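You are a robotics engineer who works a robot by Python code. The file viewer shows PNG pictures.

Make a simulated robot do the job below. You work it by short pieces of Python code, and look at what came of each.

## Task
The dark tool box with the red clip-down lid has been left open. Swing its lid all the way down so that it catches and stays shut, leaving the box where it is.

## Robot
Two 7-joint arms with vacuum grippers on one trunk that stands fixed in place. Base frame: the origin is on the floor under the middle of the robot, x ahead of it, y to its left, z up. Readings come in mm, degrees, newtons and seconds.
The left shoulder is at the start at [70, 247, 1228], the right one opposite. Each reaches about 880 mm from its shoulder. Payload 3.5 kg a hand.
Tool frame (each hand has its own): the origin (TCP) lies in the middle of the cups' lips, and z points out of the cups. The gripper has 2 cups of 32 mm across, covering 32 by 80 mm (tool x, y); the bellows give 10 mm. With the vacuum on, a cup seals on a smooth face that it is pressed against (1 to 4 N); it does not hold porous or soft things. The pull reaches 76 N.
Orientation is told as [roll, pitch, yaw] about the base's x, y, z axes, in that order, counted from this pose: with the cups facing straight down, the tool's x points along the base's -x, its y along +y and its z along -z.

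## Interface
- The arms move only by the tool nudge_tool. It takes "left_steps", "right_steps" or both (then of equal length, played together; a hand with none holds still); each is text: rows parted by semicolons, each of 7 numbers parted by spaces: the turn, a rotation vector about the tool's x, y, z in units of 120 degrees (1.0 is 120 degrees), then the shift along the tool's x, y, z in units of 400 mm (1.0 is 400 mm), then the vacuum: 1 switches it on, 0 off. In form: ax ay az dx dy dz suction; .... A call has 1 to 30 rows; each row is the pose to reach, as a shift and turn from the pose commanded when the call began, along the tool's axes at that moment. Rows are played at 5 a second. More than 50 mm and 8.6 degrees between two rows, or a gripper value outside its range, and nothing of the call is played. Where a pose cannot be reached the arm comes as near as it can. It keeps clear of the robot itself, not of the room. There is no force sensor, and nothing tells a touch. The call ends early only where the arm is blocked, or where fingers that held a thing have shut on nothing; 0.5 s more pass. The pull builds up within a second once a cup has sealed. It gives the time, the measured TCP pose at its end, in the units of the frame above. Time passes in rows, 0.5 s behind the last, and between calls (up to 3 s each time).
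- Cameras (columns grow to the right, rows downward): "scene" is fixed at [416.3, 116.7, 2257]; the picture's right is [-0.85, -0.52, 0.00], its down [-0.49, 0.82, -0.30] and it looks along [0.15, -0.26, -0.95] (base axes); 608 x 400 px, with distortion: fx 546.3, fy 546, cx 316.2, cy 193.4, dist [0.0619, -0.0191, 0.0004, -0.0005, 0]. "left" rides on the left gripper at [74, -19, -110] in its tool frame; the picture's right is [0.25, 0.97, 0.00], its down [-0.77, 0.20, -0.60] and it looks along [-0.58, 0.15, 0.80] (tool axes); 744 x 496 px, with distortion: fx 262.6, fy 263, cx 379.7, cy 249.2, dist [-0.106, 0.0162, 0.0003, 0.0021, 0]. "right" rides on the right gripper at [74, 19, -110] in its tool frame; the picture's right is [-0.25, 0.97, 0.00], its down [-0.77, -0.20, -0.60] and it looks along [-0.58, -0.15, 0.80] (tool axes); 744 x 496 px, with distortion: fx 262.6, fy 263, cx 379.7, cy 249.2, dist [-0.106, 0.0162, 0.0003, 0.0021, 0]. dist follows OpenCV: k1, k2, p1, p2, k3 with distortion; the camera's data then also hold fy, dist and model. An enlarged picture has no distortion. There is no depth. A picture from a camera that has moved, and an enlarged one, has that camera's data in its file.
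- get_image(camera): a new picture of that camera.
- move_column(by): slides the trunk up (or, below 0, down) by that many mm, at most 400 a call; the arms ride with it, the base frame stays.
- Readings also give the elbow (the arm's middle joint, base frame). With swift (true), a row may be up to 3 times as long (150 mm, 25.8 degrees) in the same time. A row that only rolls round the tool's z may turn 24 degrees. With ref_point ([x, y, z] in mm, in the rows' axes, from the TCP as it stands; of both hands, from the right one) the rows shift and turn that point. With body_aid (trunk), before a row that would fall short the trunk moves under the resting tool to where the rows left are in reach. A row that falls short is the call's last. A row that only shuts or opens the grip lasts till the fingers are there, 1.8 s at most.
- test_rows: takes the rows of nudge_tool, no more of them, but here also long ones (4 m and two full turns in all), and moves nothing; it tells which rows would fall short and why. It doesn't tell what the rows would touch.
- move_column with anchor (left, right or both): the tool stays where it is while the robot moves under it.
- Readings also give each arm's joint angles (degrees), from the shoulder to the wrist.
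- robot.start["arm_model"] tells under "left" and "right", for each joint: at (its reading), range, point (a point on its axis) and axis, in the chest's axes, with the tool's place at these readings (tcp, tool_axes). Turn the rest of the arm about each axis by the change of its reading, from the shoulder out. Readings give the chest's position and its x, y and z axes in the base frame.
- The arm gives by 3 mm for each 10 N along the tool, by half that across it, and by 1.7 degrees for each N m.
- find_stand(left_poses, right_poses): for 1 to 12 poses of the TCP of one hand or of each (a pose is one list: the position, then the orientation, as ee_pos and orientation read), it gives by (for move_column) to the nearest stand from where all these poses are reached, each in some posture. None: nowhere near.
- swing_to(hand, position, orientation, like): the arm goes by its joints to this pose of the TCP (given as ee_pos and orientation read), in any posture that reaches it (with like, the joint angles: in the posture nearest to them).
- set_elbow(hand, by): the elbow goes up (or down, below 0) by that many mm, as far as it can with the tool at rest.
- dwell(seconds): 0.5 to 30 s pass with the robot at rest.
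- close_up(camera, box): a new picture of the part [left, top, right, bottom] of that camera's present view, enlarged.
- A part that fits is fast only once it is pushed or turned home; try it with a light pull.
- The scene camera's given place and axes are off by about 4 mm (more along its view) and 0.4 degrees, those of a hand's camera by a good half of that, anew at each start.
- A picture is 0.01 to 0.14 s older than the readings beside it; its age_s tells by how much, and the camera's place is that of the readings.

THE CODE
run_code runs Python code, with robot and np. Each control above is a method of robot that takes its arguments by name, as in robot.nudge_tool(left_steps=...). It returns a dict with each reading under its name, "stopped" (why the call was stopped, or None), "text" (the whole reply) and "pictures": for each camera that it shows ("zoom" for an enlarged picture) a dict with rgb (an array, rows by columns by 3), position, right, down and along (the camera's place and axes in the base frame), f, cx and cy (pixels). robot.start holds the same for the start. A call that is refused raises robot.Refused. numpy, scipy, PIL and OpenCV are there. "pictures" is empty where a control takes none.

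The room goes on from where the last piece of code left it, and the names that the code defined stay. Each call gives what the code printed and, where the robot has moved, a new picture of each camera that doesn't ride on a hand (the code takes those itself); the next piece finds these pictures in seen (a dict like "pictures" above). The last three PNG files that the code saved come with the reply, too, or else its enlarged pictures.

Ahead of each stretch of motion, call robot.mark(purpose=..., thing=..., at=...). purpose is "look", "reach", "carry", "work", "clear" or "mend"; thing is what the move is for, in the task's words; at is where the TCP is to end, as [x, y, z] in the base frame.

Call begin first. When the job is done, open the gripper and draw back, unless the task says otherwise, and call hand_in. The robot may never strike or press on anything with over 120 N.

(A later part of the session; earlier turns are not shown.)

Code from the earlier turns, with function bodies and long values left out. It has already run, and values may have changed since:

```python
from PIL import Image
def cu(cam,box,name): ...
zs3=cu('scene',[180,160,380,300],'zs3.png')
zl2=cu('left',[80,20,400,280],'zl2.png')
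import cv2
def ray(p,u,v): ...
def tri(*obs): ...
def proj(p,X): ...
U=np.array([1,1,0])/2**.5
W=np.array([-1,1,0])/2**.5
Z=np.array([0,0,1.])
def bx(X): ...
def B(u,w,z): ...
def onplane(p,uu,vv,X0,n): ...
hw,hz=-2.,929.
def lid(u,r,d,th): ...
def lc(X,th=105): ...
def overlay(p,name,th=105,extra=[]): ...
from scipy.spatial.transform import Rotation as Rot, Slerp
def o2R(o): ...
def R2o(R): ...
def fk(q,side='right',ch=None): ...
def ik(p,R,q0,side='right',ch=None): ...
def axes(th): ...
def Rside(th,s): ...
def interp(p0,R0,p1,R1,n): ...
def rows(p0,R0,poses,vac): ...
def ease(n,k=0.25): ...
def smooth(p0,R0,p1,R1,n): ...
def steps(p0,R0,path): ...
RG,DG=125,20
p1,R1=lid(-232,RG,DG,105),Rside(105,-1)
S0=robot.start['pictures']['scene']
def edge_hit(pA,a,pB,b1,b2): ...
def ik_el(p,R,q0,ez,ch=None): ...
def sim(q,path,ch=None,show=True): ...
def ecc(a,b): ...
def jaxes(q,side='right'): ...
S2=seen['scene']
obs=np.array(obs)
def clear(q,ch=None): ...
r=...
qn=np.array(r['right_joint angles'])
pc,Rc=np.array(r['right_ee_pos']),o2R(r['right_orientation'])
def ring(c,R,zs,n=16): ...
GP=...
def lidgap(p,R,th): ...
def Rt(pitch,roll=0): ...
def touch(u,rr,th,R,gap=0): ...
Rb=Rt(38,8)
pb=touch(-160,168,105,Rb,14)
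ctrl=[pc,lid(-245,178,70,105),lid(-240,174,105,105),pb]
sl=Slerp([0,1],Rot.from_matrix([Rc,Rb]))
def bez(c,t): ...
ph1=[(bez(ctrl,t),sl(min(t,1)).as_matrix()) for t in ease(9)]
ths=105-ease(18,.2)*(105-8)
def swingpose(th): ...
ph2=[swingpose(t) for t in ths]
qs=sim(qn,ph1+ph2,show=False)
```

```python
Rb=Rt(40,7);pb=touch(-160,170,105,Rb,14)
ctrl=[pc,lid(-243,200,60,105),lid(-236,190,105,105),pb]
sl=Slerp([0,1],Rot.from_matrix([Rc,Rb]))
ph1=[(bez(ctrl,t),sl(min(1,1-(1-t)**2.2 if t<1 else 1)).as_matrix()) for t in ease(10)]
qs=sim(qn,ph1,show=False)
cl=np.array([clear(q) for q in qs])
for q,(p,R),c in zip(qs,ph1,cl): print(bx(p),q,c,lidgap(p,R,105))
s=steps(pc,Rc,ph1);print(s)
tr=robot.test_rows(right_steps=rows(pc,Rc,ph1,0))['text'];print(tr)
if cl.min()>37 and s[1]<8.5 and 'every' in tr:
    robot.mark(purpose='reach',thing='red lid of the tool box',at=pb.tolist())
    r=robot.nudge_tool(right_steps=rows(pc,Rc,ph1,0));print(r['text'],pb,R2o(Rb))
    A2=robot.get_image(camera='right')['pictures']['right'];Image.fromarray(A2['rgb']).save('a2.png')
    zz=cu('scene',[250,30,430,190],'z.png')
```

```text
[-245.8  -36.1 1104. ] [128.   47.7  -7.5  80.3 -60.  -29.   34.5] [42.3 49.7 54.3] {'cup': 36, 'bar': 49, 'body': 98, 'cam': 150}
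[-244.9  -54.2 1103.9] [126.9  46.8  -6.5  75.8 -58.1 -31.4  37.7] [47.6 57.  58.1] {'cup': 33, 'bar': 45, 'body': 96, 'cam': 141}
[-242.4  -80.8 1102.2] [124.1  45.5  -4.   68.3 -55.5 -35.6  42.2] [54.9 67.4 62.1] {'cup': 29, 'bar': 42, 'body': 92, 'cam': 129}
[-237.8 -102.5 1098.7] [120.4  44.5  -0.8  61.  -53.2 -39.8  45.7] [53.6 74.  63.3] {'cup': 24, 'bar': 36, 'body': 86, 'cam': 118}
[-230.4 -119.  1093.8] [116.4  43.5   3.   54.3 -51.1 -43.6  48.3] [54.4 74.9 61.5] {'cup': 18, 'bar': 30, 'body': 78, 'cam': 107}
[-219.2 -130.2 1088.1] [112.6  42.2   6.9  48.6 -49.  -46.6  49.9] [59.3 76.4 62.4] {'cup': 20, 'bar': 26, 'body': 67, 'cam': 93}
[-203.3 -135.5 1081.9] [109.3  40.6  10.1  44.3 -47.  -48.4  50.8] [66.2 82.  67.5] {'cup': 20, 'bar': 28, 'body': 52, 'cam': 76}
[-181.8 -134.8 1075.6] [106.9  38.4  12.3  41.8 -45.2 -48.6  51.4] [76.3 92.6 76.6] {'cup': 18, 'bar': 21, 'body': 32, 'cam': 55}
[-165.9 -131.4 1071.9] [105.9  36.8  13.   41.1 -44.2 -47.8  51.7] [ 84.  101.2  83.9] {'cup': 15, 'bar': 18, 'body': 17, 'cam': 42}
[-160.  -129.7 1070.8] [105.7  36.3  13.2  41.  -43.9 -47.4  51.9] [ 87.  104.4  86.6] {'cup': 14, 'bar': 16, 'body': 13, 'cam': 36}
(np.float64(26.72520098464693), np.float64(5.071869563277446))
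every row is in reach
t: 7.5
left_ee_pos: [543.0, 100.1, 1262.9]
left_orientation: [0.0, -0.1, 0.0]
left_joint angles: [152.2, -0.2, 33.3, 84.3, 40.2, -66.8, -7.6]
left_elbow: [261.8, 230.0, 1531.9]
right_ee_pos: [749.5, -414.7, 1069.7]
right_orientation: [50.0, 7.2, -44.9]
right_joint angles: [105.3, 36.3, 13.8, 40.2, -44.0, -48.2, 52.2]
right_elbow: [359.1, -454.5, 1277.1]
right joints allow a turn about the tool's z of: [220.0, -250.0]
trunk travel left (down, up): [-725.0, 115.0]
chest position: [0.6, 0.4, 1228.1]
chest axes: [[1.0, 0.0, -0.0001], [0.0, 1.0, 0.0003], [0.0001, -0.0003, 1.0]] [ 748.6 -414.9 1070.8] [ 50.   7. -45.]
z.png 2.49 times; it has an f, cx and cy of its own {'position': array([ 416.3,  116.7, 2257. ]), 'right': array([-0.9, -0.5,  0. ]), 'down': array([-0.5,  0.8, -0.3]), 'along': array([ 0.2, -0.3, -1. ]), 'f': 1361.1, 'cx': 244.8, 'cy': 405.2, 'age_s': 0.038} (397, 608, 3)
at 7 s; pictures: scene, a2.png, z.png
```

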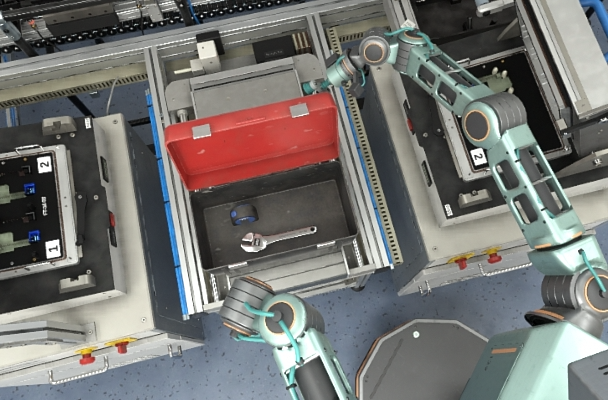

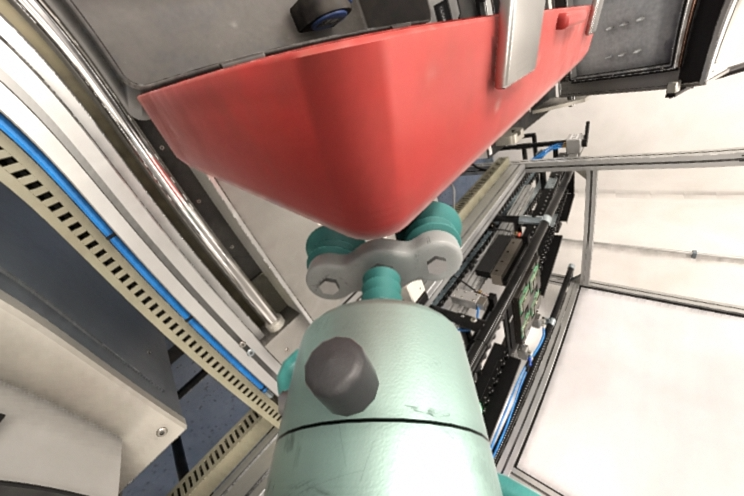

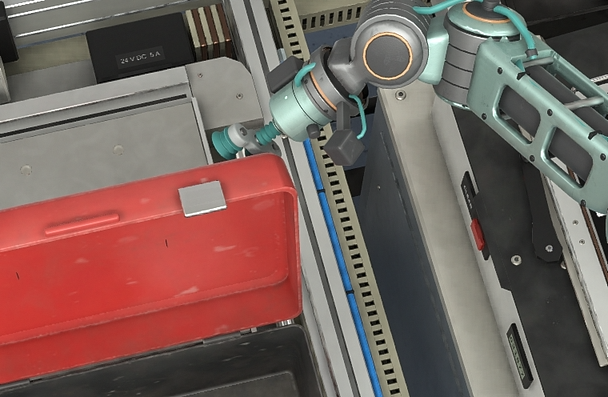

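```python
def swingpose(th):
    a=(105-th)/97;R=Rt(40+50*min(1,max(a,0)/.9),7*min(1,max(0,1-a/.4)));return touch(-160+45*max(a,0),170,th,R),R
ths=109.5-ease(6,.25)*(109.5-88)
ph2=[swingpose(t) for t in ths]
print(steps(pb,Rb,ph2),[bx(p) for p,_ in ph2])
robot.mark(purpose='work',thing='red lid of the tool box',at=ph2[-1][0].tolist())
r=robot.nudge_tool(right_steps=rows(pb,Rb,ph2,0));print(r['text'],ph2[-1][0])
cp,cR=ph2[-1]
A3=robot.get_image(camera='right')['pictures']['right'];Image.fromarray(A3['rgb']).save('a2.png')
zz=cu('scene',[130,60,400,310],'z.png');overlay(zz,'o1.png',88)
S3=robot.get_image(camera='scene')['pictures']['scene']
print('box',ecc(S0['rgb'][200:262,200:355],S3['rgb'][200:262,200:355]))
```

```text
(np.float64(16.141985288783843), np.float64(2.766478335113681)) [array([-160. , -124.4, 1068. ]), array([-159.2, -111.5, 1077.7]), array([-157.1,  -98. , 1086.2]), array([-155. ,  -84.4, 1093.5]), array([-152.8,  -71.9, 1099.6]), array([-152.1,  -67.5, 1101.4])]
t: 9.7
left_ee_pos: [543.2, 99.8, 1262.7]
left_orientation: [0.0, -0.1, 0.0]
left_joint angles: [152.1, -0.1, 33.3, 84.3, 40.1, -66.7, -7.5]
left_elbow: [261.8, 230.0, 1531.9]
right_ee_pos: [708.3, -363.9, 1101.2]
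right_orientation: [40.4, 3.8, -45.0]
right_joint angles: [125.9, 24.6, -9.0, 67.1, -41.2, -35.7, 51.0]
right_elbow: [349.8, -398.0, 1392.4]
right joints allow a turn about the tool's z of: [200.0, -250.0]
trunk travel left (down, up): [-725.0, 115.0]
chest position: [0.3, -0.3, 1228.8]
chest axes: [[1.0, 0.0, -0.0004], [0.0, 1.0, 0.0006], [0.0004, -0.0006, 1.0]] [ 710.2 -365.3 1101.4]
z.png 1.59 times; it has an f, cx and cy of its own {'position': array([ 416.3,  116.7, 2257. ]), 'right': array([-0.9, -0.5,  0. ]), 'down': array([-0.5,  0.8, -0.3]), 'along': array([ 0.2, -0.3, -1. ]), 'f': 869.8, 'cx': 384.4, 'cy': 211.7, 'age_s': 0.02} (397, 608, 3)
box [-0.009999999776482582, 0.03999999910593033]
at 10 s; pictures: scene, a2.png, z.png, o1.png
```

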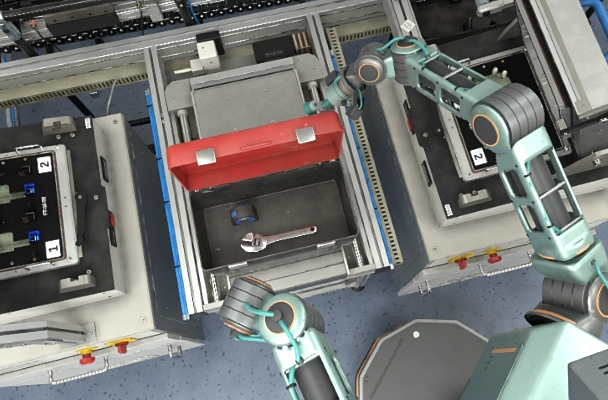

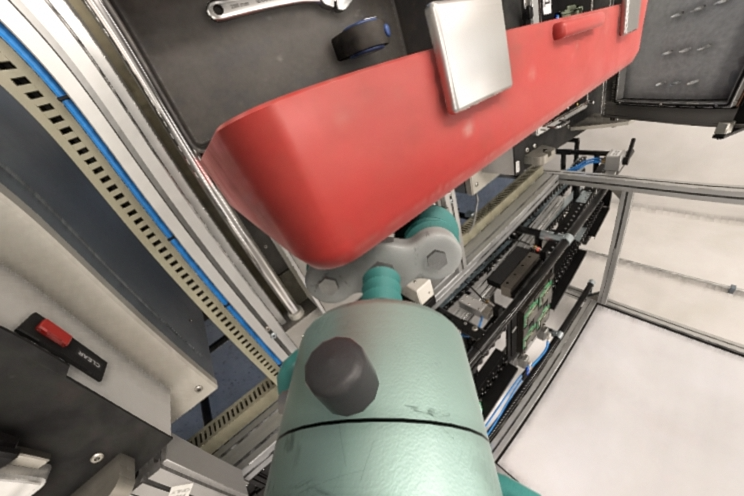

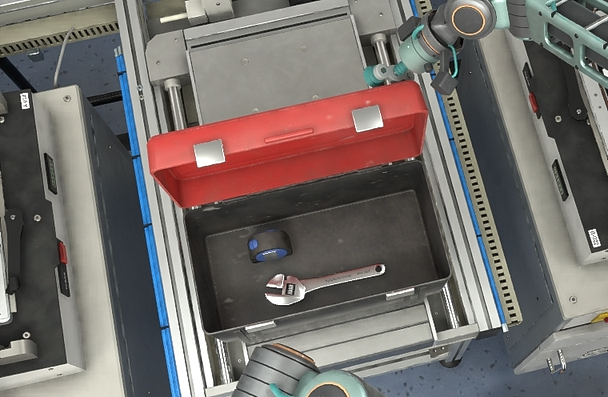

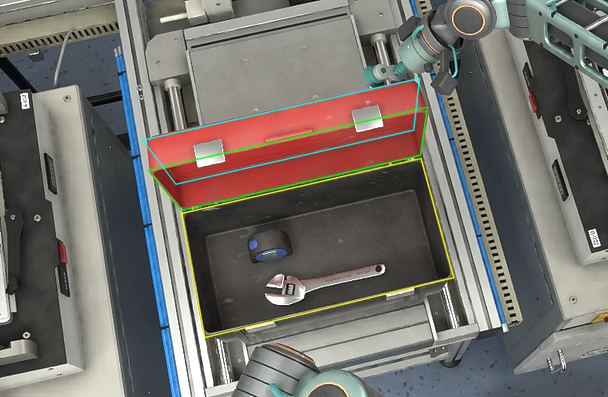

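```python
ths=88-ease(15,.2)*(88-10)
ph3=[swingpose(t) for t in ths]
print(steps(cp,cR,ph3))
tr=robot.test_rows(right_steps=rows(cp,cR,ph3,0))['text'];print(tr)
if 'every' in tr:
    robot.mark(purpose='work',thing='red lid of the tool box',at=ph3[-1][0].tolist())
    r=robot.nudge_tool(right_steps=rows(cp,cR,ph3,0));print(r['text'],ph3[-1][0])
    cp,cR=ph3[-1]
    A4=robot.get_image(camera='right')['pictures']['right'];Image.fromarray(A4['rgb']).save('a2.png')
    zz=cu('scene',[130,60,400,310],'z.png')
    zl4=cu('left',[60,10,380,280],'zl4.png')
```

```text
(np.float64(23.569376645401906), np.float64(3.90306262054054))
every row is in reach
t: 13.2
left_ee_pos: [542.8, 99.7, 1261.8]
left_orientation: [0.0, -0.1, 0.0]
left_joint angles: [152.2, -0.2, 33.3, 84.3, 40.2, -66.8, -7.6]
left_elbow: [261.8, 230.0, 1531.9]
right_ee_pos: [577.4, -180.0, 1013.2]
right_orientation: [0.1, -0.1, -45.2]
right_joint angles: [133.0, -13.0, -5.8, 94.8, -16.5, -36.8, 60.9]
right_elbow: [350.5, -167.9, 1443.6]
right joints allow a turn about the tool's z of: [150.0, -40.0]
trunk travel left (down, up): [-725.0, 115.0]
chest position: [0.3, 0.1, 1228.3]
chest axes: [[1.0, 0.0, -0.0003], [0.0, 1.0, 0.0002], [0.0003, -0.0002, 1.0]] [ 578.  -182.  1014.4]
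z.png 1.59 times; it has an f, cx and cy of its own {'position': array([ 416.3,  116.7, 2257. ]), 'right': array([-0.9, -0.5,  0. ]), 'down': array([-0.5,  0.8, -0.3]), 'along': array([ 0.2, -0.3, -1. ]), 'f': 869.8, 'cx': 384.4, 'cy': 211.7, 'age_s': 0.033} (397, 608, 3)
zl4.png 1.53 times; it has an f, cx and cy of its own {'position': array([ 470. ,   79.7, 1371.8]), 'right': array([-0.3,  1. ,  0. ]), 'down': array([0.8, 0.2, 0.6]), 'along': array([ 0.6,  0.2, -0.8]), 'f': 400.8, 'cx': 670.9, 'cy': 444.7, 'age_s': 0.033} (500, 744, 3)
at 13 s; pictures: scene, a2.png, z.png, zl4.png
```

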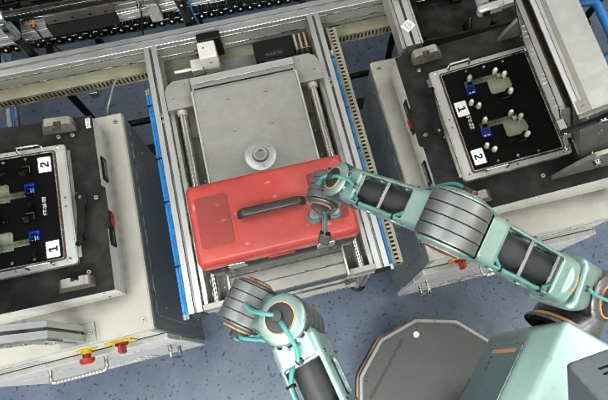

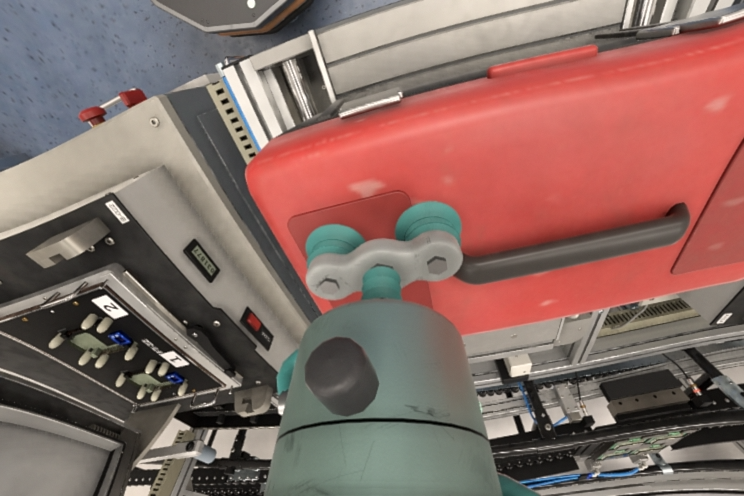

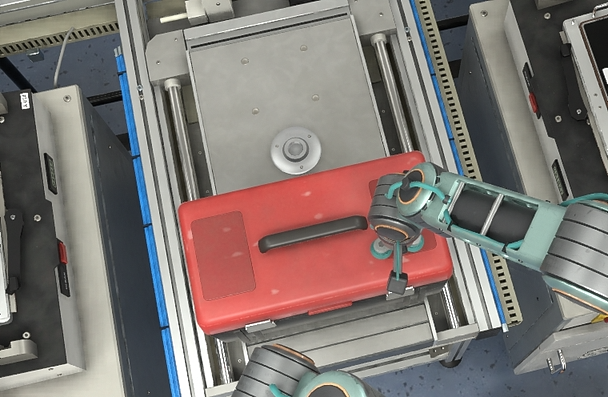

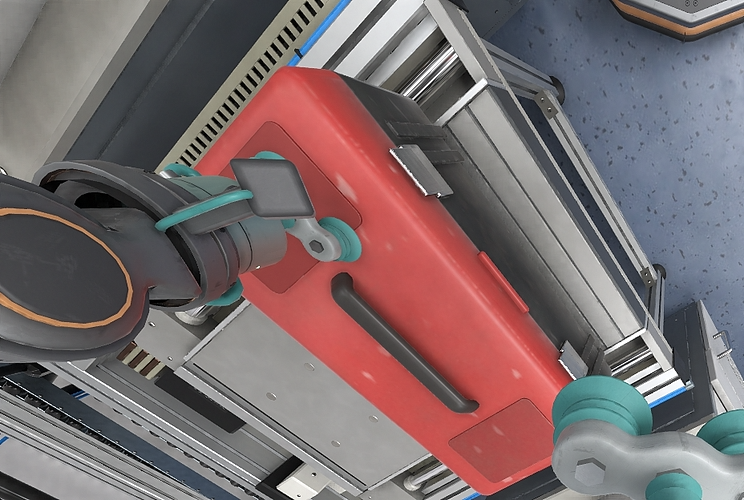

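```python
zl5=cu('left',[170,25,290,125],'zl5.png')
zs12=cu('scene',[190,200,330,290],'zs12.png')
zr7=cu('right',[240,30,620,290],'zr7.png')
for nm,o in {'c1':[(zl4,359,220),(A4,407,193)],'c2':[(zl4,270,122),(A4,291,219)],'sm':[(zl4,345,187),(A4,366,187)],'ribR':[(zl4,482,252),(A4,490,68)],'ribL':[(zl4,528,310),(A4,596,46)],'c3':[(zl4,449,444),(A4,673,272),(zz,241,212)]}.items():
    X,e=tri(*o);print(nm,bx(X),e)
```

```text
zl5.png 3.75 times; it has an f, cx and cy of its own {'position': array([ 470. ,   79.7, 1371.8]), 'right': array([-0.3,  1. ,  0. ]), 'down': array([0.8, 0.2, 0.6]), 'along': array([ 0.6,  0.2, -0.8]), 'f': 984.3, 'cx': 1009.9, 'cy': 983.8, 'age_s': 0.033} (500, 744, 3)
zs12.png 4.36 times; it has an f, cx and cy of its own {'position': array([ 416.3,  116.7, 2257. ]), 'right': array([-0.9, -0.5,  0. ]), 'down': array([-0.5,  0.8, -0.3]), 'along': array([ 0.2, -0.3, -1. ]), 'f': 2379.6, 'cx': 547.6, 'cy': -26.2, 'age_s': 0.033} (397, 608, 3)
zr7.png 1.66 times; it has an f, cx and cy of its own {'position': array([ 538.7, -115. , 1123.4]), 'right': array([0.9, 0.5, 0. ]), 'down': array([ 0.4, -0.7,  0.6]), 'along': array([ 0.3, -0.5, -0.8]), 'f': 435.9, 'cx': 270.0, 'cy': 426.3, 'age_s': 0.025} (500, 744, 3)
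c1 [-96.1 159.8 980.6] [2.2 2.2]
c2 [-161.   173.5 1002. ] [0.3 0.3]
sm [-117.8  170.4  980.1] [2.2 2.2]
ribR [-27.1 208.5 931.2] [2.6 2.6]
ribL [ 41.2 208.1 931.3] [2.1 2.1]
c3 [104.   42.9 987.3] [5.8 2.6 4.5]
at 13 s; pictures: zl5.png, zs12.png, zr7.png
```

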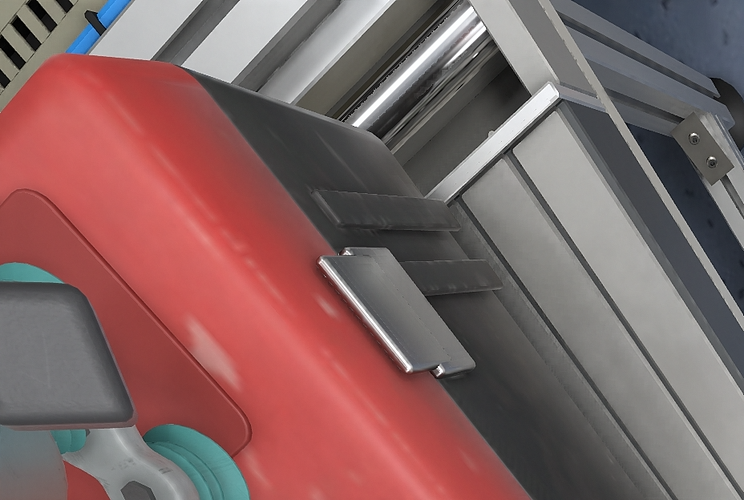

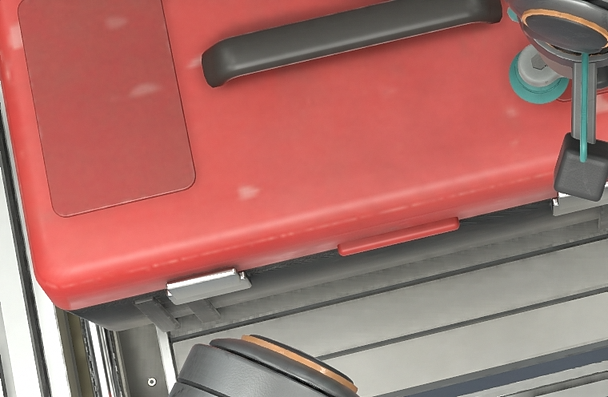

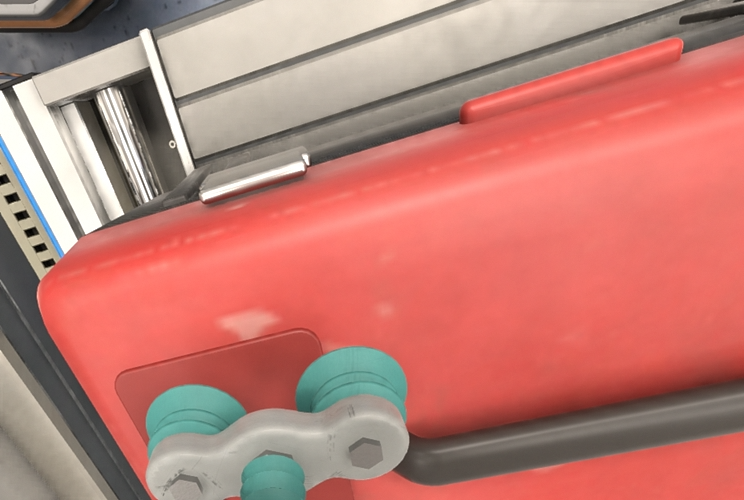

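```python
Rd=Rt(90,0)
ctrl=[cp,B(-60,166,1014),B(0,168,1016),B(0,168,986)]
ph4=[(bez(ctrl,t),Rd) for t in (.06,.22,.44,.66,.86,1)]+[(B(0,168,z_),Rd) for z_ in (976,968,963,961,961)]
print(steps(cp,cR,ph4))
qs=sim(np.array(r['right_joint angles']),ph4)
tr=robot.test_rows(right_steps=rows(cp,cR,ph4,0))['text'];print(tr)
if 'every' in tr:
    robot.mark(purpose='work',thing='red lid of the tool box',at=ph4[-1][0].tolist())
    r=robot.nudge_tool(right_steps=rows(cp,cR,ph4,0));print(r['text'],ph4[-1][0])
    cp,cR=ph4[-1]
    A5=robot.get_image(camera='right')['pictures']['right']
    zl6=cu('left',[170,25,290,125],'zl5.png')
    zs13=cu('scene',[190,200,330,290],'zs12.png')
    zr8=cu('right',[240,30,620,290],'zr7.png')
```

```text
(np.float64(34.15830326187394), np.float64(0.0))
   [132.2 -13.2  -5.3  93.  -16.4 -38.   61.5] 0.0 elb [-267.9  327.5 1440.1] j5 [-147.9  180.2 1265.6]
   [130.2 -14.   -3.7  88.  -15.7 -40.7  63.8] 0.0 elb [-259.5  327.3 1429.5] j5 [-124.6  183.7 1263. ]
   [127.1 -14.9  -1.9  80.8 -14.8 -44.5  66.4] 0.0 elb [-248.3  325.2 1412.4] j5 [ -95.1  186.9 1257.7]
   [123.6 -15.7  -0.8  74.3 -13.9 -47.6  68. ] 0.0 elb [-238.3  322.1 1393.8] j5 [ -71.5  188.6 1249.2]
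   [120.8 -16.1  -0.5  70.1 -13.2 -49.   68.7] 0.0 elb [-231.2  319.2 1377.9] j5 [ -58.   189.2 1237.8]
   [119.2 -16.4  -0.6  68.9 -12.8 -48.6  68.8] 0.0 elb [-227.6  317.4 1369. ] j5 [ -54.4  189.2 1227.3]
   [118.  -16.5  -0.8  68.6 -12.6 -47.9  68.7] 0.0 elb [-225.4  316.1 1362.7] j5 [ -53.7  189.  1218.1]
   [117.1 -16.6  -1.   68.3 -12.4 -47.3  68.6] 0.0 elb [-223.7  315.  1357.5] j5 [ -53.1  188.9 1210.7]
   [116.5 -16.6  -1.1  68.1 -12.3 -46.9  68.5] 0.0 elb [-222.6  314.3 1354.2] j5 [ -52.8  188.8 1206. ]
   [116.3 -16.7  -1.2  68.  -12.3 -46.8  68.5] 0.0 elb [-222.2  314.1 1352.9] j5 [ -52.7  188.8 1204.2]
   [116.3 -16.7  -1.2  68.  -12.3 -46.8  68.5] 0.0 elb [-222.2  314.1 1352.9] j5 [ -52.7  188.8 1204.2]
every row is in reach
t: 15.5
left_ee_pos: [541.4, 100.7, 1263.8]
left_orientation: [0.0, -0.2, 0.0]
left_joint angles: [152.1, -0.1, 33.3, 84.3, 40.1, -66.7, -7.5]
left_elbow: [261.8, 230.0, 1531.9]
right_ee_pos: [651.5, -89.7, 969.0]
right_orientation: [0.4, -0.4, -45.2]
right_joint angles: [117.3, -16.5, -0.4, 68.3, -11.4, -47.1, 68.3]
right_elbow: [389.4, -146.2, 1357.9]
right joints allow a turn about the tool's z of: [170.0, -60.0]
trunk travel left (down, up): [-725.0, 115.0]
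chest position: [-1.1, -0.3, 1229.0]
chest axes: [[1.0, 0.0001, 0.0014], [-0.0001, 1.0, -0.0003], [-0.0014, 0.0003, 1.0]] [651.2 -91.2 961. ]
zl5.png 3.75 times; it has an f, cx and cy of its own {'position': array([ 466.9,   80.8, 1371.7]), 'right': array([-0.3,  1. , -0. ]), 'down': array([0.8, 0.2, 0.6]), 'along': array([ 0.6,  0.2, -0.8]), 'f': 984.3, 'cx': 1009.9, 'cy': 983.8, 'age_s': 0.047} (500, 744, 3)
zs12.png 4.36 times; it has an f, cx and cy of its own {'position': array([ 416.3,  116.7, 2257. ]), 'right': array([-0.9, -0.5,  0. ]), 'down': array([-0.5,  0.8, -0.3]), 'along': array([ 0.2, -0.3, -1. ]), 'f': 2379.6, 'cx': 547.6, 'cy': -26.2, 'age_s': 0.048} (397, 608, 3)
zr7.png 1.66 times; it has an f, cx and cy of its own {'position': array([ 611.5,  -24.2, 1078.9]), 'right': array([0.9, 0.5, 0. ]), 'down': array([ 0.4, -0.7,  0.6]), 'along': array([ 0.3, -0.5, -0.8]), 'f': 435.9, 'cx': 270.0, 'cy': 426.3, 'age_s': 0.04} (500, 744, 3)
at 16 s; pictures: scene, zl5.png, zs12.png, zr7.png
```

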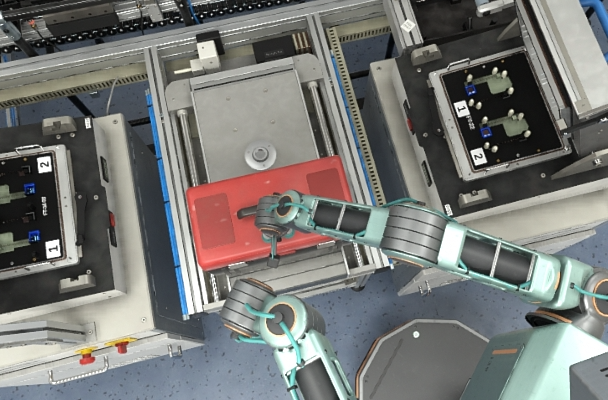

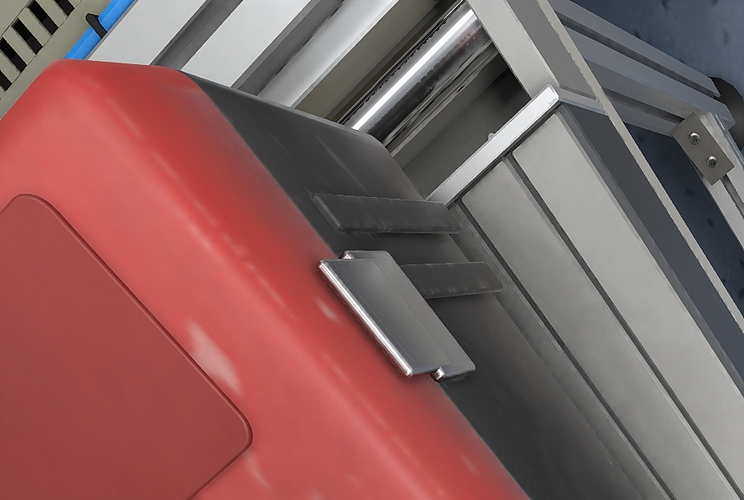

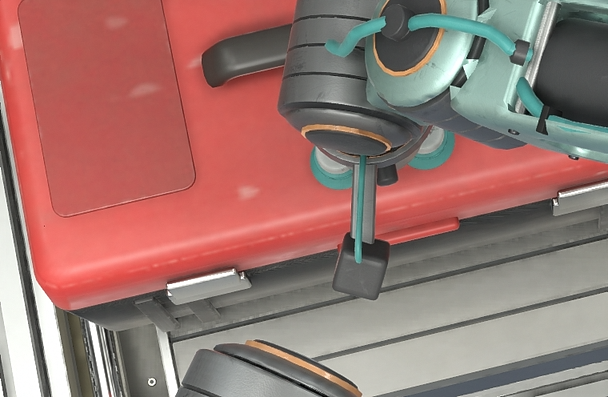

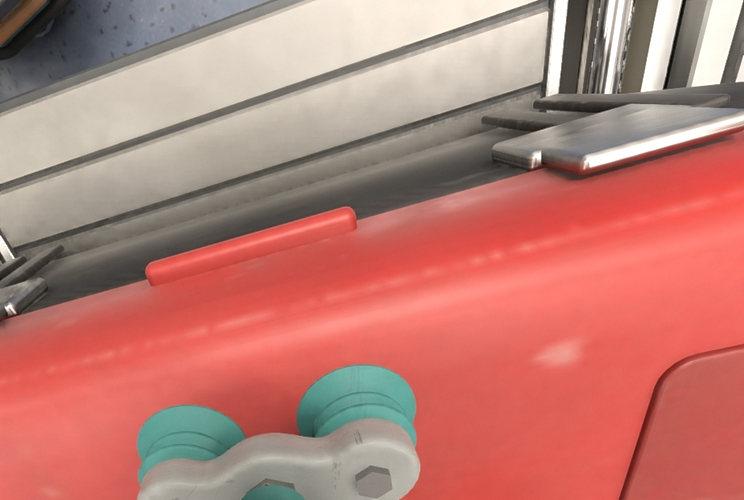

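```python
print('lid shift',ecc(zs12['rgb'][20:300,10:200],zs13['rgb'][20:300,10:200]))
def rez(src,dst):
    s=dst['f']/src['f'];M=np.array([[s,0,dst['cx']-s*src['cx']],[0,s,dst['cy']-s*src['cy']]])
    return cv2.warpAffine(src['rgb'],M,dst['rgb'].shape[1::-1],flags=cv2.INTER_CUBIC)
a=rez(zl2,zl6);b=zl6['rgb']
sh=ecc(a[20:230,380:640],b[20:230,380:640]);print(sh)
a=cv2.warpAffine(a,np.array([[1,0,sh[0]],[0,1,sh[1]]]),(744,500))
Image.fromarray(np.hstack([a,(a*.6+b*.4).astype(np.uint8)])).save('o1.png')
a=rez(zs3,zs13);b=zs13['rgb']
Image.fromarray(np.hstack([a,(a*.6+b*.4).astype(np.uint8)])).save('o2.png')
```

```text
lid shift [0.019999999552965164, 0.029999999329447746]
[2.140000104904175, 4.119999885559082]
at 16 s; pictures: o1.png, o2.png
```

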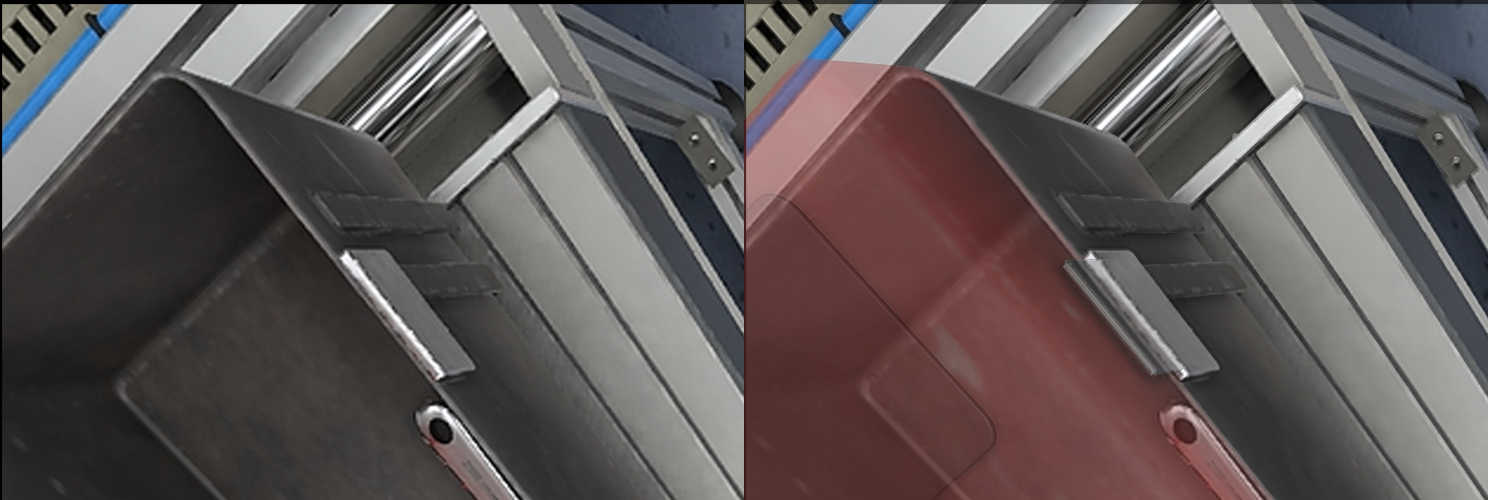

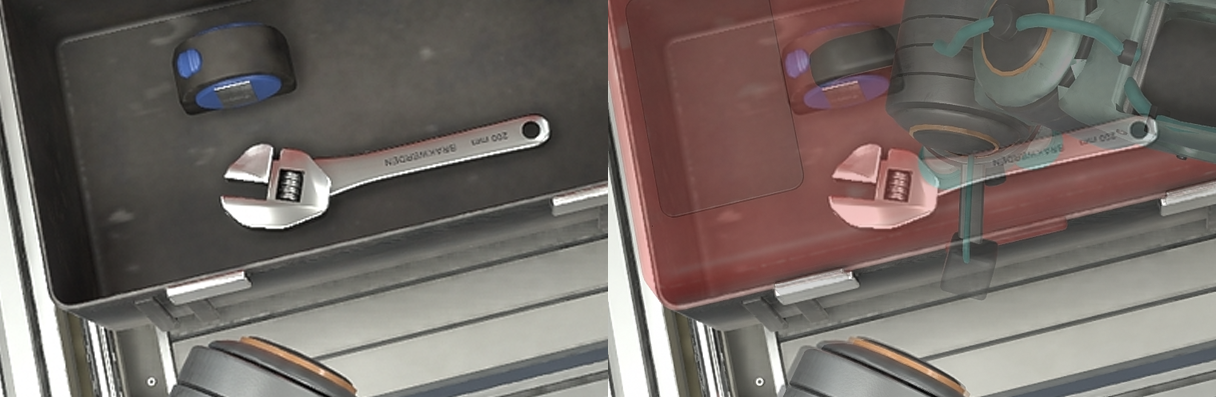

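```python
ph5=[(B(0,168,z_),Rd) for z_ in (964,967,970,972,973)]
robot.mark(purpose='work',thing='red lid of the tool box',at=ph5[-1][0].tolist())
r=robot.nudge_tool(right_steps=rows(cp,cR,ph5,1));print(r['text'],ph5[-1][0])
cp,cR=ph5[-1]
zl7=cu('left',[170,25,290,125],'zl5.png')
zs14=cu('scene',[190,200,330,290],'zs12.png')
zr9=cu('right',[240,30,620,290],'zr7.png')
print('lid shift',ecc(zs12['rgb'][20:300,10:200],zs14['rgb'][20:300,10:200]))
```

```text
t: 16.9
left_ee_pos: [544.6, 99.4, 1261.9]
left_orientation: [0.0, -0.1, 0.0]
left_joint angles: [152.2, -0.2, 33.3, 84.3, 40.2, -66.8, -7.6]
left_elbow: [261.8, 230.0, 1531.9]
right_ee_pos: [650.5, -88.6, 970.9]
right_orientation: [0.2, 0.4, -45.2]
right_joint angles: [117.7, -16.2, 0.1, 68.4, -11.6, -47.8, 68.3]
right_elbow: [389.6, -146.5, 1361.3]
right joints allow a turn about the tool's z of: [170.0, -50.0]
trunk travel left (down, up): [-725.0, 115.0]
chest position: [0.9, -0.5, 1227.5]
chest axes: [[1.0, -0.0003, -0.0007], [0.0003, 1.0, 0.0004], [0.0007, -0.0004, 1.0]] [651.2 -91.2 973. ]
zl5.png 3.75 times; it has an f, cx and cy of its own {'position': array([ 469. ,   80.9, 1372.3]), 'right': array([-0.3,  1. ,  0. ]), 'down': array([0.8, 0.2, 0.6]), 'along': array([ 0.6,  0.2, -0.8]), 'f': 984.3, 'cx': 1009.9, 'cy': 983.8, 'age_s': 0.046} (500, 744, 3)
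zs12.png 4.36 times; it has an f, cx and cy of its own {'position': array([ 416.3,  116.7, 2257. ]), 'right': array([-0.9, -0.5,  0. ]), 'down': array([-0.5,  0.8, -0.3]), 'along': array([ 0.2, -0.3, -1. ]), 'f': 2379.6, 'cx': 547.6, 'cy': -26.2, 'age_s': 0.047} (397, 608, 3)
zr7.png 1.66 times; it has an f, cx and cy of its own {'position': array([ 612.6,  -24.2, 1080.8]), 'right': array([0.9, 0.5, 0. ]), 'down': array([ 0.4, -0.7,  0.6]), 'along': array([ 0.3, -0.5, -0.8]), 'f': 435.9, 'cx': 270.0, 'cy': 426.3, 'age_s': 0.039} (500, 744, 3)
lid shift [-0.15000000596046448, -0.44999998807907104]
at 17 s; pictures: scene, zl5.png, zs12.png, zr7.png
```

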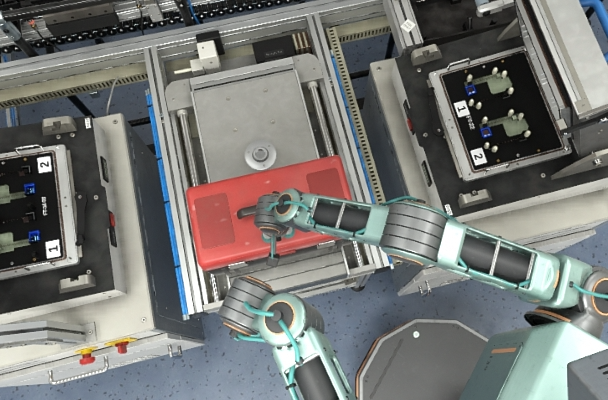

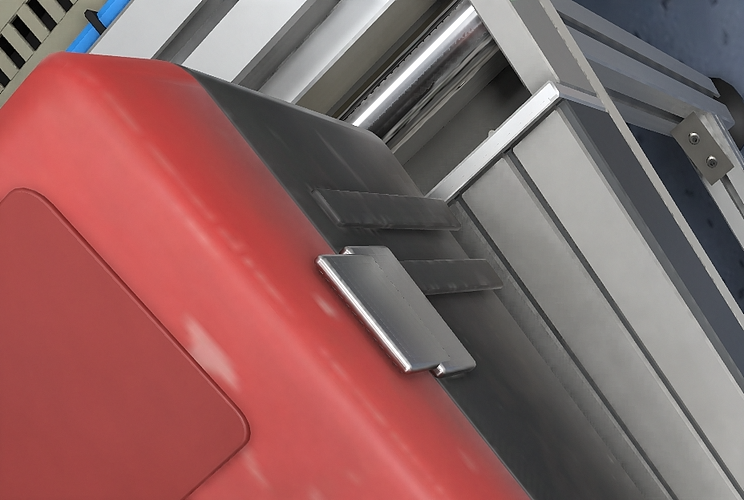

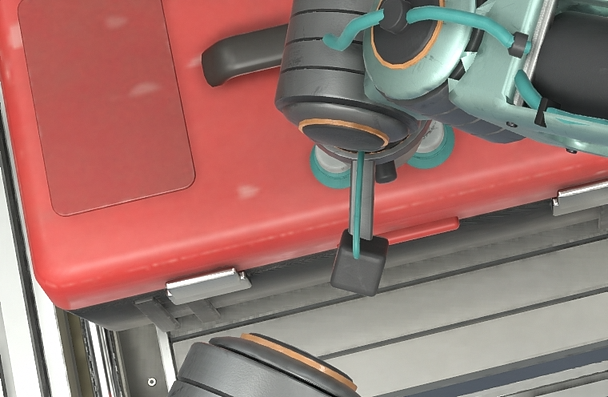

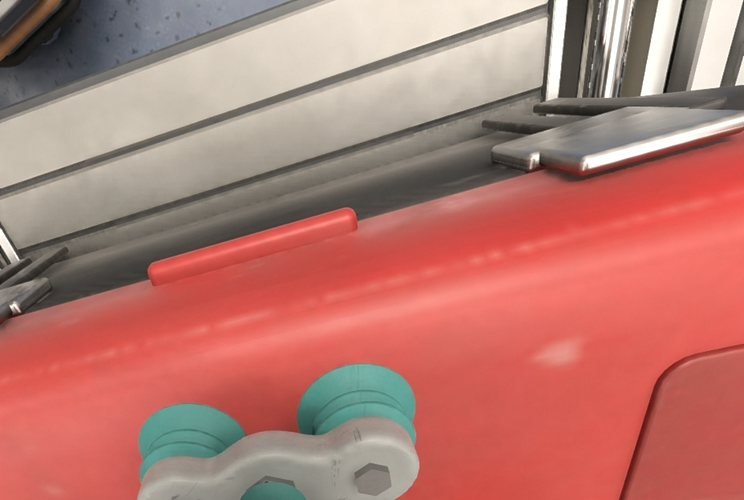

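```python
ph6=[(B(0,168,z_),Rd) for z_ in (974,975)]
robot.mark(purpose='work',thing='red lid of the tool box',at=ph6[-1][0].tolist())
r=robot.nudge_tool(right_steps=rows(cp,cR,ph6,1));print(r['text'],ph6[-1][0])
cp,cR=ph6[-1]
zl8=cu('left',[170,25,290,125],'zl5.png')
zs15=cu('scene',[190,200,330,290],'zs12.png')
zr10=cu('right',[240,30,620,290],'zr7.png')
print('lid shift',ecc(zs12['rgb'][20:300,10:200],zs15['rgb'][20:300,10:200]))
def rel(p):
    f=lambda s:np.array(ecc(zl6['rgb'][s],p['rgb'][s]))
    l=f(np.s_[170:480,0:270]);b=f(np.s_[180:240,305:420]);e=f(np.s_[60:200,480:600])
    return 'lid-box',np.round(l-b,2).tolist(),'box-bench',np.round(b-e,2).tolist()
print(rel(zl7));print(rel(zl8))
print('px per deg',proj(zl6,lid(-120,160,52,1))-proj(zl6,lid(-120,160,52,0)),proj(zs12,lid(140,160,52,1))-proj(zs12,lid(140,160,52,0)))
```

```text
t: 17.6
left_ee_pos: [544.6, 99.5, 1261.8]
left_orientation: [0.0, 0.0, 0.0]
left_joint angles: [152.2, -0.2, 33.3, 84.3, 40.2, -66.8, -7.6]
left_elbow: [261.8, 230.0, 1531.9]
right_ee_pos: [650.8, -89.8, 971.7]
right_orientation: [0.1, 0.4, -45.2]
right_joint angles: [117.8, -16.1, 0.1, 68.4, -11.6, -47.9, 68.3]
right_elbow: [389.6, -146.5, 1361.3]
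right joints allow a turn about the tool's z of: [170.0, -50.0]
trunk travel left (down, up): [-725.0, 115.0]
chest position: [0.9, -0.6, 1227.5]
chest axes: [[1.0, 0.0, -0.0007], [0.0, 1.0, 0.0004], [0.0007, -0.0004, 1.0]] [651.2 -91.2 975. ]
zl5.png 3.75 times; it has an f, cx and cy of its own {'position': array([ 469. ,   80.9, 1372.2]), 'right': array([-0.3,  1. ,  0. ]), 'down': array([0.8, 0.2, 0.6]), 'along': array([ 0.6,  0.2, -0.8]), 'f': 984.3, 'cx': 1009.9, 'cy': 983.8, 'age_s': 0.046} (500, 744, 3)
zs12.png 4.36 times; it has an f, cx and cy of its own {'position': array([ 416.3,  116.7, 2257. ]), 'right': array([-0.9, -0.5,  0. ]), 'down': array([-0.5,  0.8, -0.3]), 'along': array([ 0.2, -0.3, -1. ]), 'f': 2379.6, 'cx': 547.6, 'cy': -26.2, 'age_s': 0.046} (397, 608, 3)
zr7.png 1.66 times; it has an f, cx and cy of its own {'position': array([ 612.5,  -25.2, 1082.6]), 'right': array([0.9, 0.5, 0. ]), 'down': array([ 0.4, -0.7,  0.6]), 'along': array([ 0.3, -0.5, -0.8]), 'f': 435.9, 'cx': 270.0, 'cy': 426.3, 'age_s': 0.038} (500, 744, 3)
lid shift [-0.18000000715255737, -0.6600000262260437]
('lid-box', [-2.5, 0.19], 'box-bench', [-0.22, -0.59])
('lid-box', [-3.46, 0.25], 'box-bench', [-0.38, -0.57])
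px per deg [[-7.3  2.5]] [[-1.2 -2.7]]
at 18 s; pictures: scene, zl5.png, zs12.png, zr7.png
```

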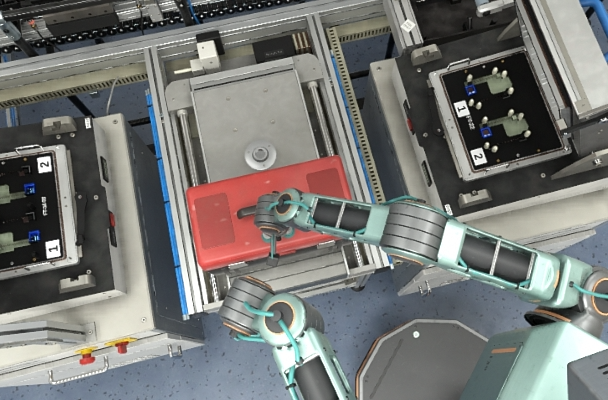

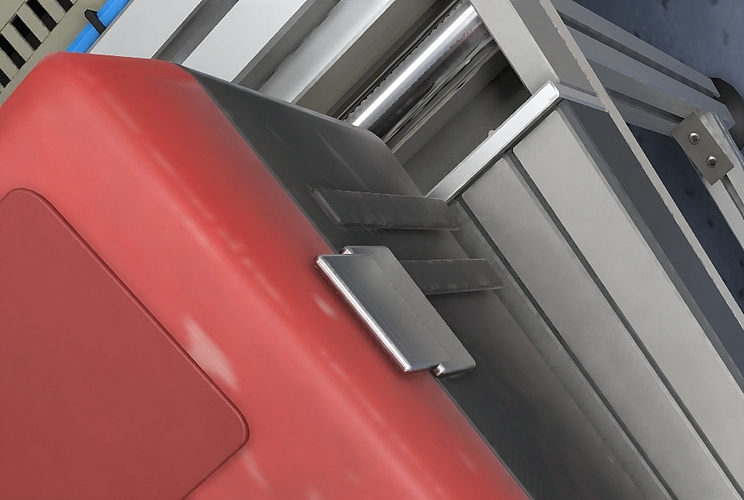

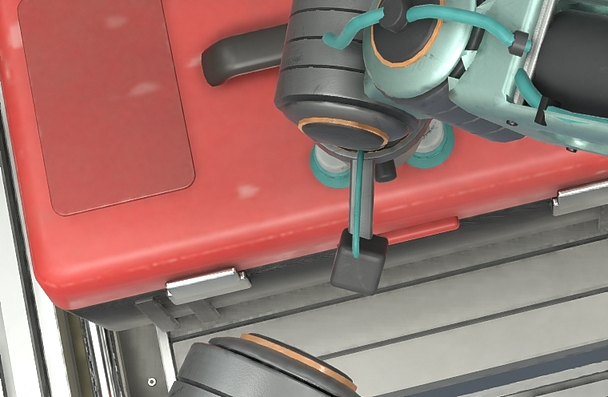

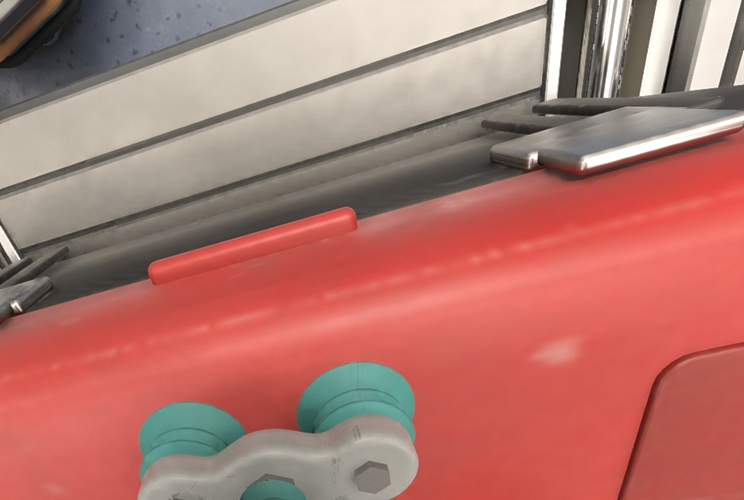

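```python
ctrl=[B(0,168,970),B(0,168,1040),B(-20,175,1090),B(-80,190,1130)]
ph7=[(B(0,168,z_),Rd) for z_ in (972,970,969,969.5)]+[(bez(ctrl,t),Rd) for t in ease(9,.35)]
print(steps(cp,cR,ph7))
qs=sim(np.array(r['right_joint angles']),ph7,show=False);print(qs[-1],np.array([clear(q) for q in qs]).min())
tr=robot.test_rows(right_steps=rows(cp,cR,ph7,0))['text'];print(tr)
if 'every' in tr:
    robot.mark(purpose='clear',thing='red lid of the tool box',at=ph7[-1][0].tolist())
    r=robot.nudge_tool(right_steps=rows(cp,cR,ph7,0));print(r['text'],ph7[-1][0])
    cp,cR=ph7[-1]
    zl9=cu('left',[170,25,290,125],'zl5.png')
    zs16=cu('scene',[190,200,330,290],'zs12.png')
    A6=robot.get_image(camera='right')['pictures']['right'];Image.fromarray(A6['rgb']).save('a2.png')
    S4=robot.get_image(camera='scene')['pictures']['scene']
    print('lid vs pressed',ecc(zs13['rgb'][20:300,10:200],zs16['rgb'][20:300,10:200]))
    print('box front',ecc(S0['rgb'][268:278,203:245],S4['rgb'][268:278,203:245]),'cover',ecc(S0['rgb'][0:60,570:608],S4['rgb'][0:60,570:608]))
```

```text
(np.float64(30.98093390963693), np.float64(0.0))
[144.5 -13.    1.1  90.4 -16.3 -52.1  66.5] 268.05090716042935
every row is in reach
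t: 21.3
left_ee_pos: [542.6, 100.2, 1263.1]
left_orientation: [0.0, -0.1, 0.0]
left_joint angles: [152.1, -0.1, 33.3, 84.3, 40.1, -66.7, -7.5]
left_elbow: [261.8, 230.0, 1531.9]
right_ee_pos: [578.9, -131.0, 1129.8]
right_orientation: [0.0, -0.2, -45.2]
right_joint angles: [144.5, -13.4, 0.7, 90.3, -17.1, -52.0, 67.4]
right_elbow: [299.4, -163.2, 1493.1]
right joints allow a turn about the tool's z of: [150.0, -20.0]
trunk travel left (down, up): [-725.0, 115.0]
chest position: [0.2, -0.2, 1229.0]
chest axes: [[1.0, 0.0, -0.0002], [0.0, 1.0, 0.0], [0.0002, 0.0, 1.0]] [ 579.1 -132.2 1130. ]
zl5.png 3.75 times; it has an f, cx and cy of its own {'position': array([ 469.1,   80.7, 1371.4]), 'right': array([-0.3,  1. , -0. ]), 'down': array([0.8, 0.2, 0.6]), 'along': array([ 0.6,  0.2, -0.8]), 'f': 984.3, 'cx': 1009.9, 'cy': 983.8, 'age_s': 0.042} (500, 744, 3)
zs12.png 4.36 times; it has an f, cx and cy of its own {'position': array([ 416.3,  116.7, 2257. ]), 'right': array([-0.9, -0.5,  0. ]), 'down': array([-0.5,  0.8, -0.3]), 'along': array([ 0.2, -0.3, -1. ]), 'f': 2379.6, 'cx': 547.6, 'cy': -26.2, 'age_s': 0.043} (397, 608, 3)
lid vs pressed [-0.019999999552965164, -0.009999999776482582]
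box front [0.0, 0.6700000166893005] cover [-0.7799999713897705, 0.7300000190734863]
at 21 s; pictures: scene, zl5.png, zs12.png, a2.png
```

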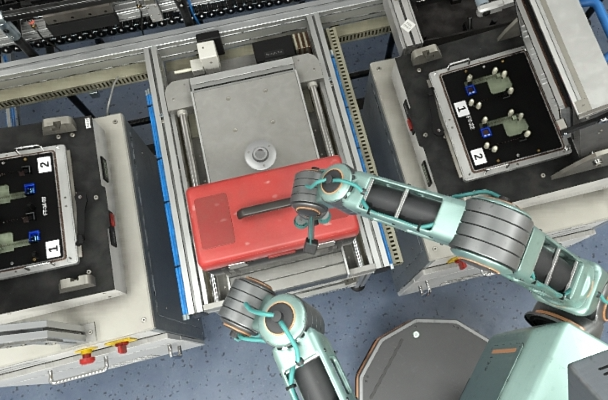

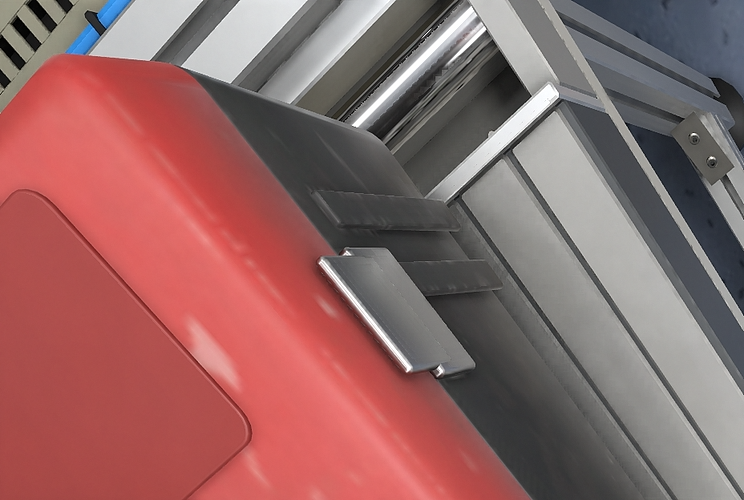

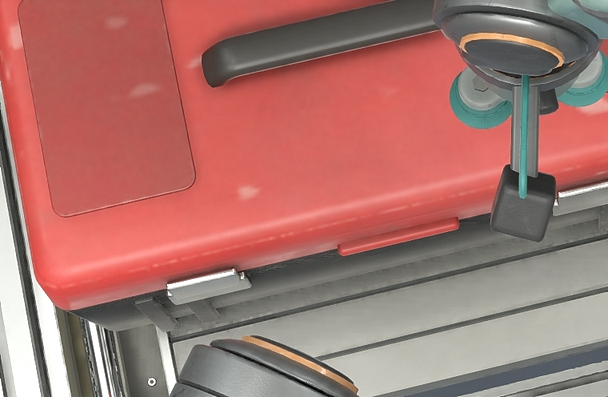

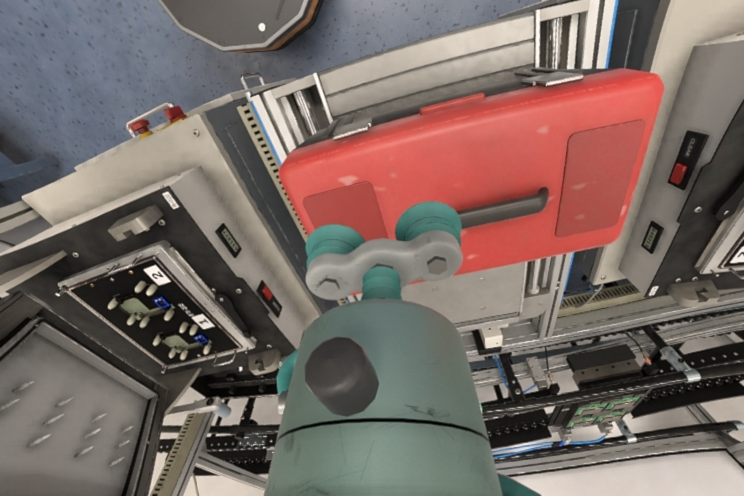

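Request:
hand_in()

```text
Handed in.
```

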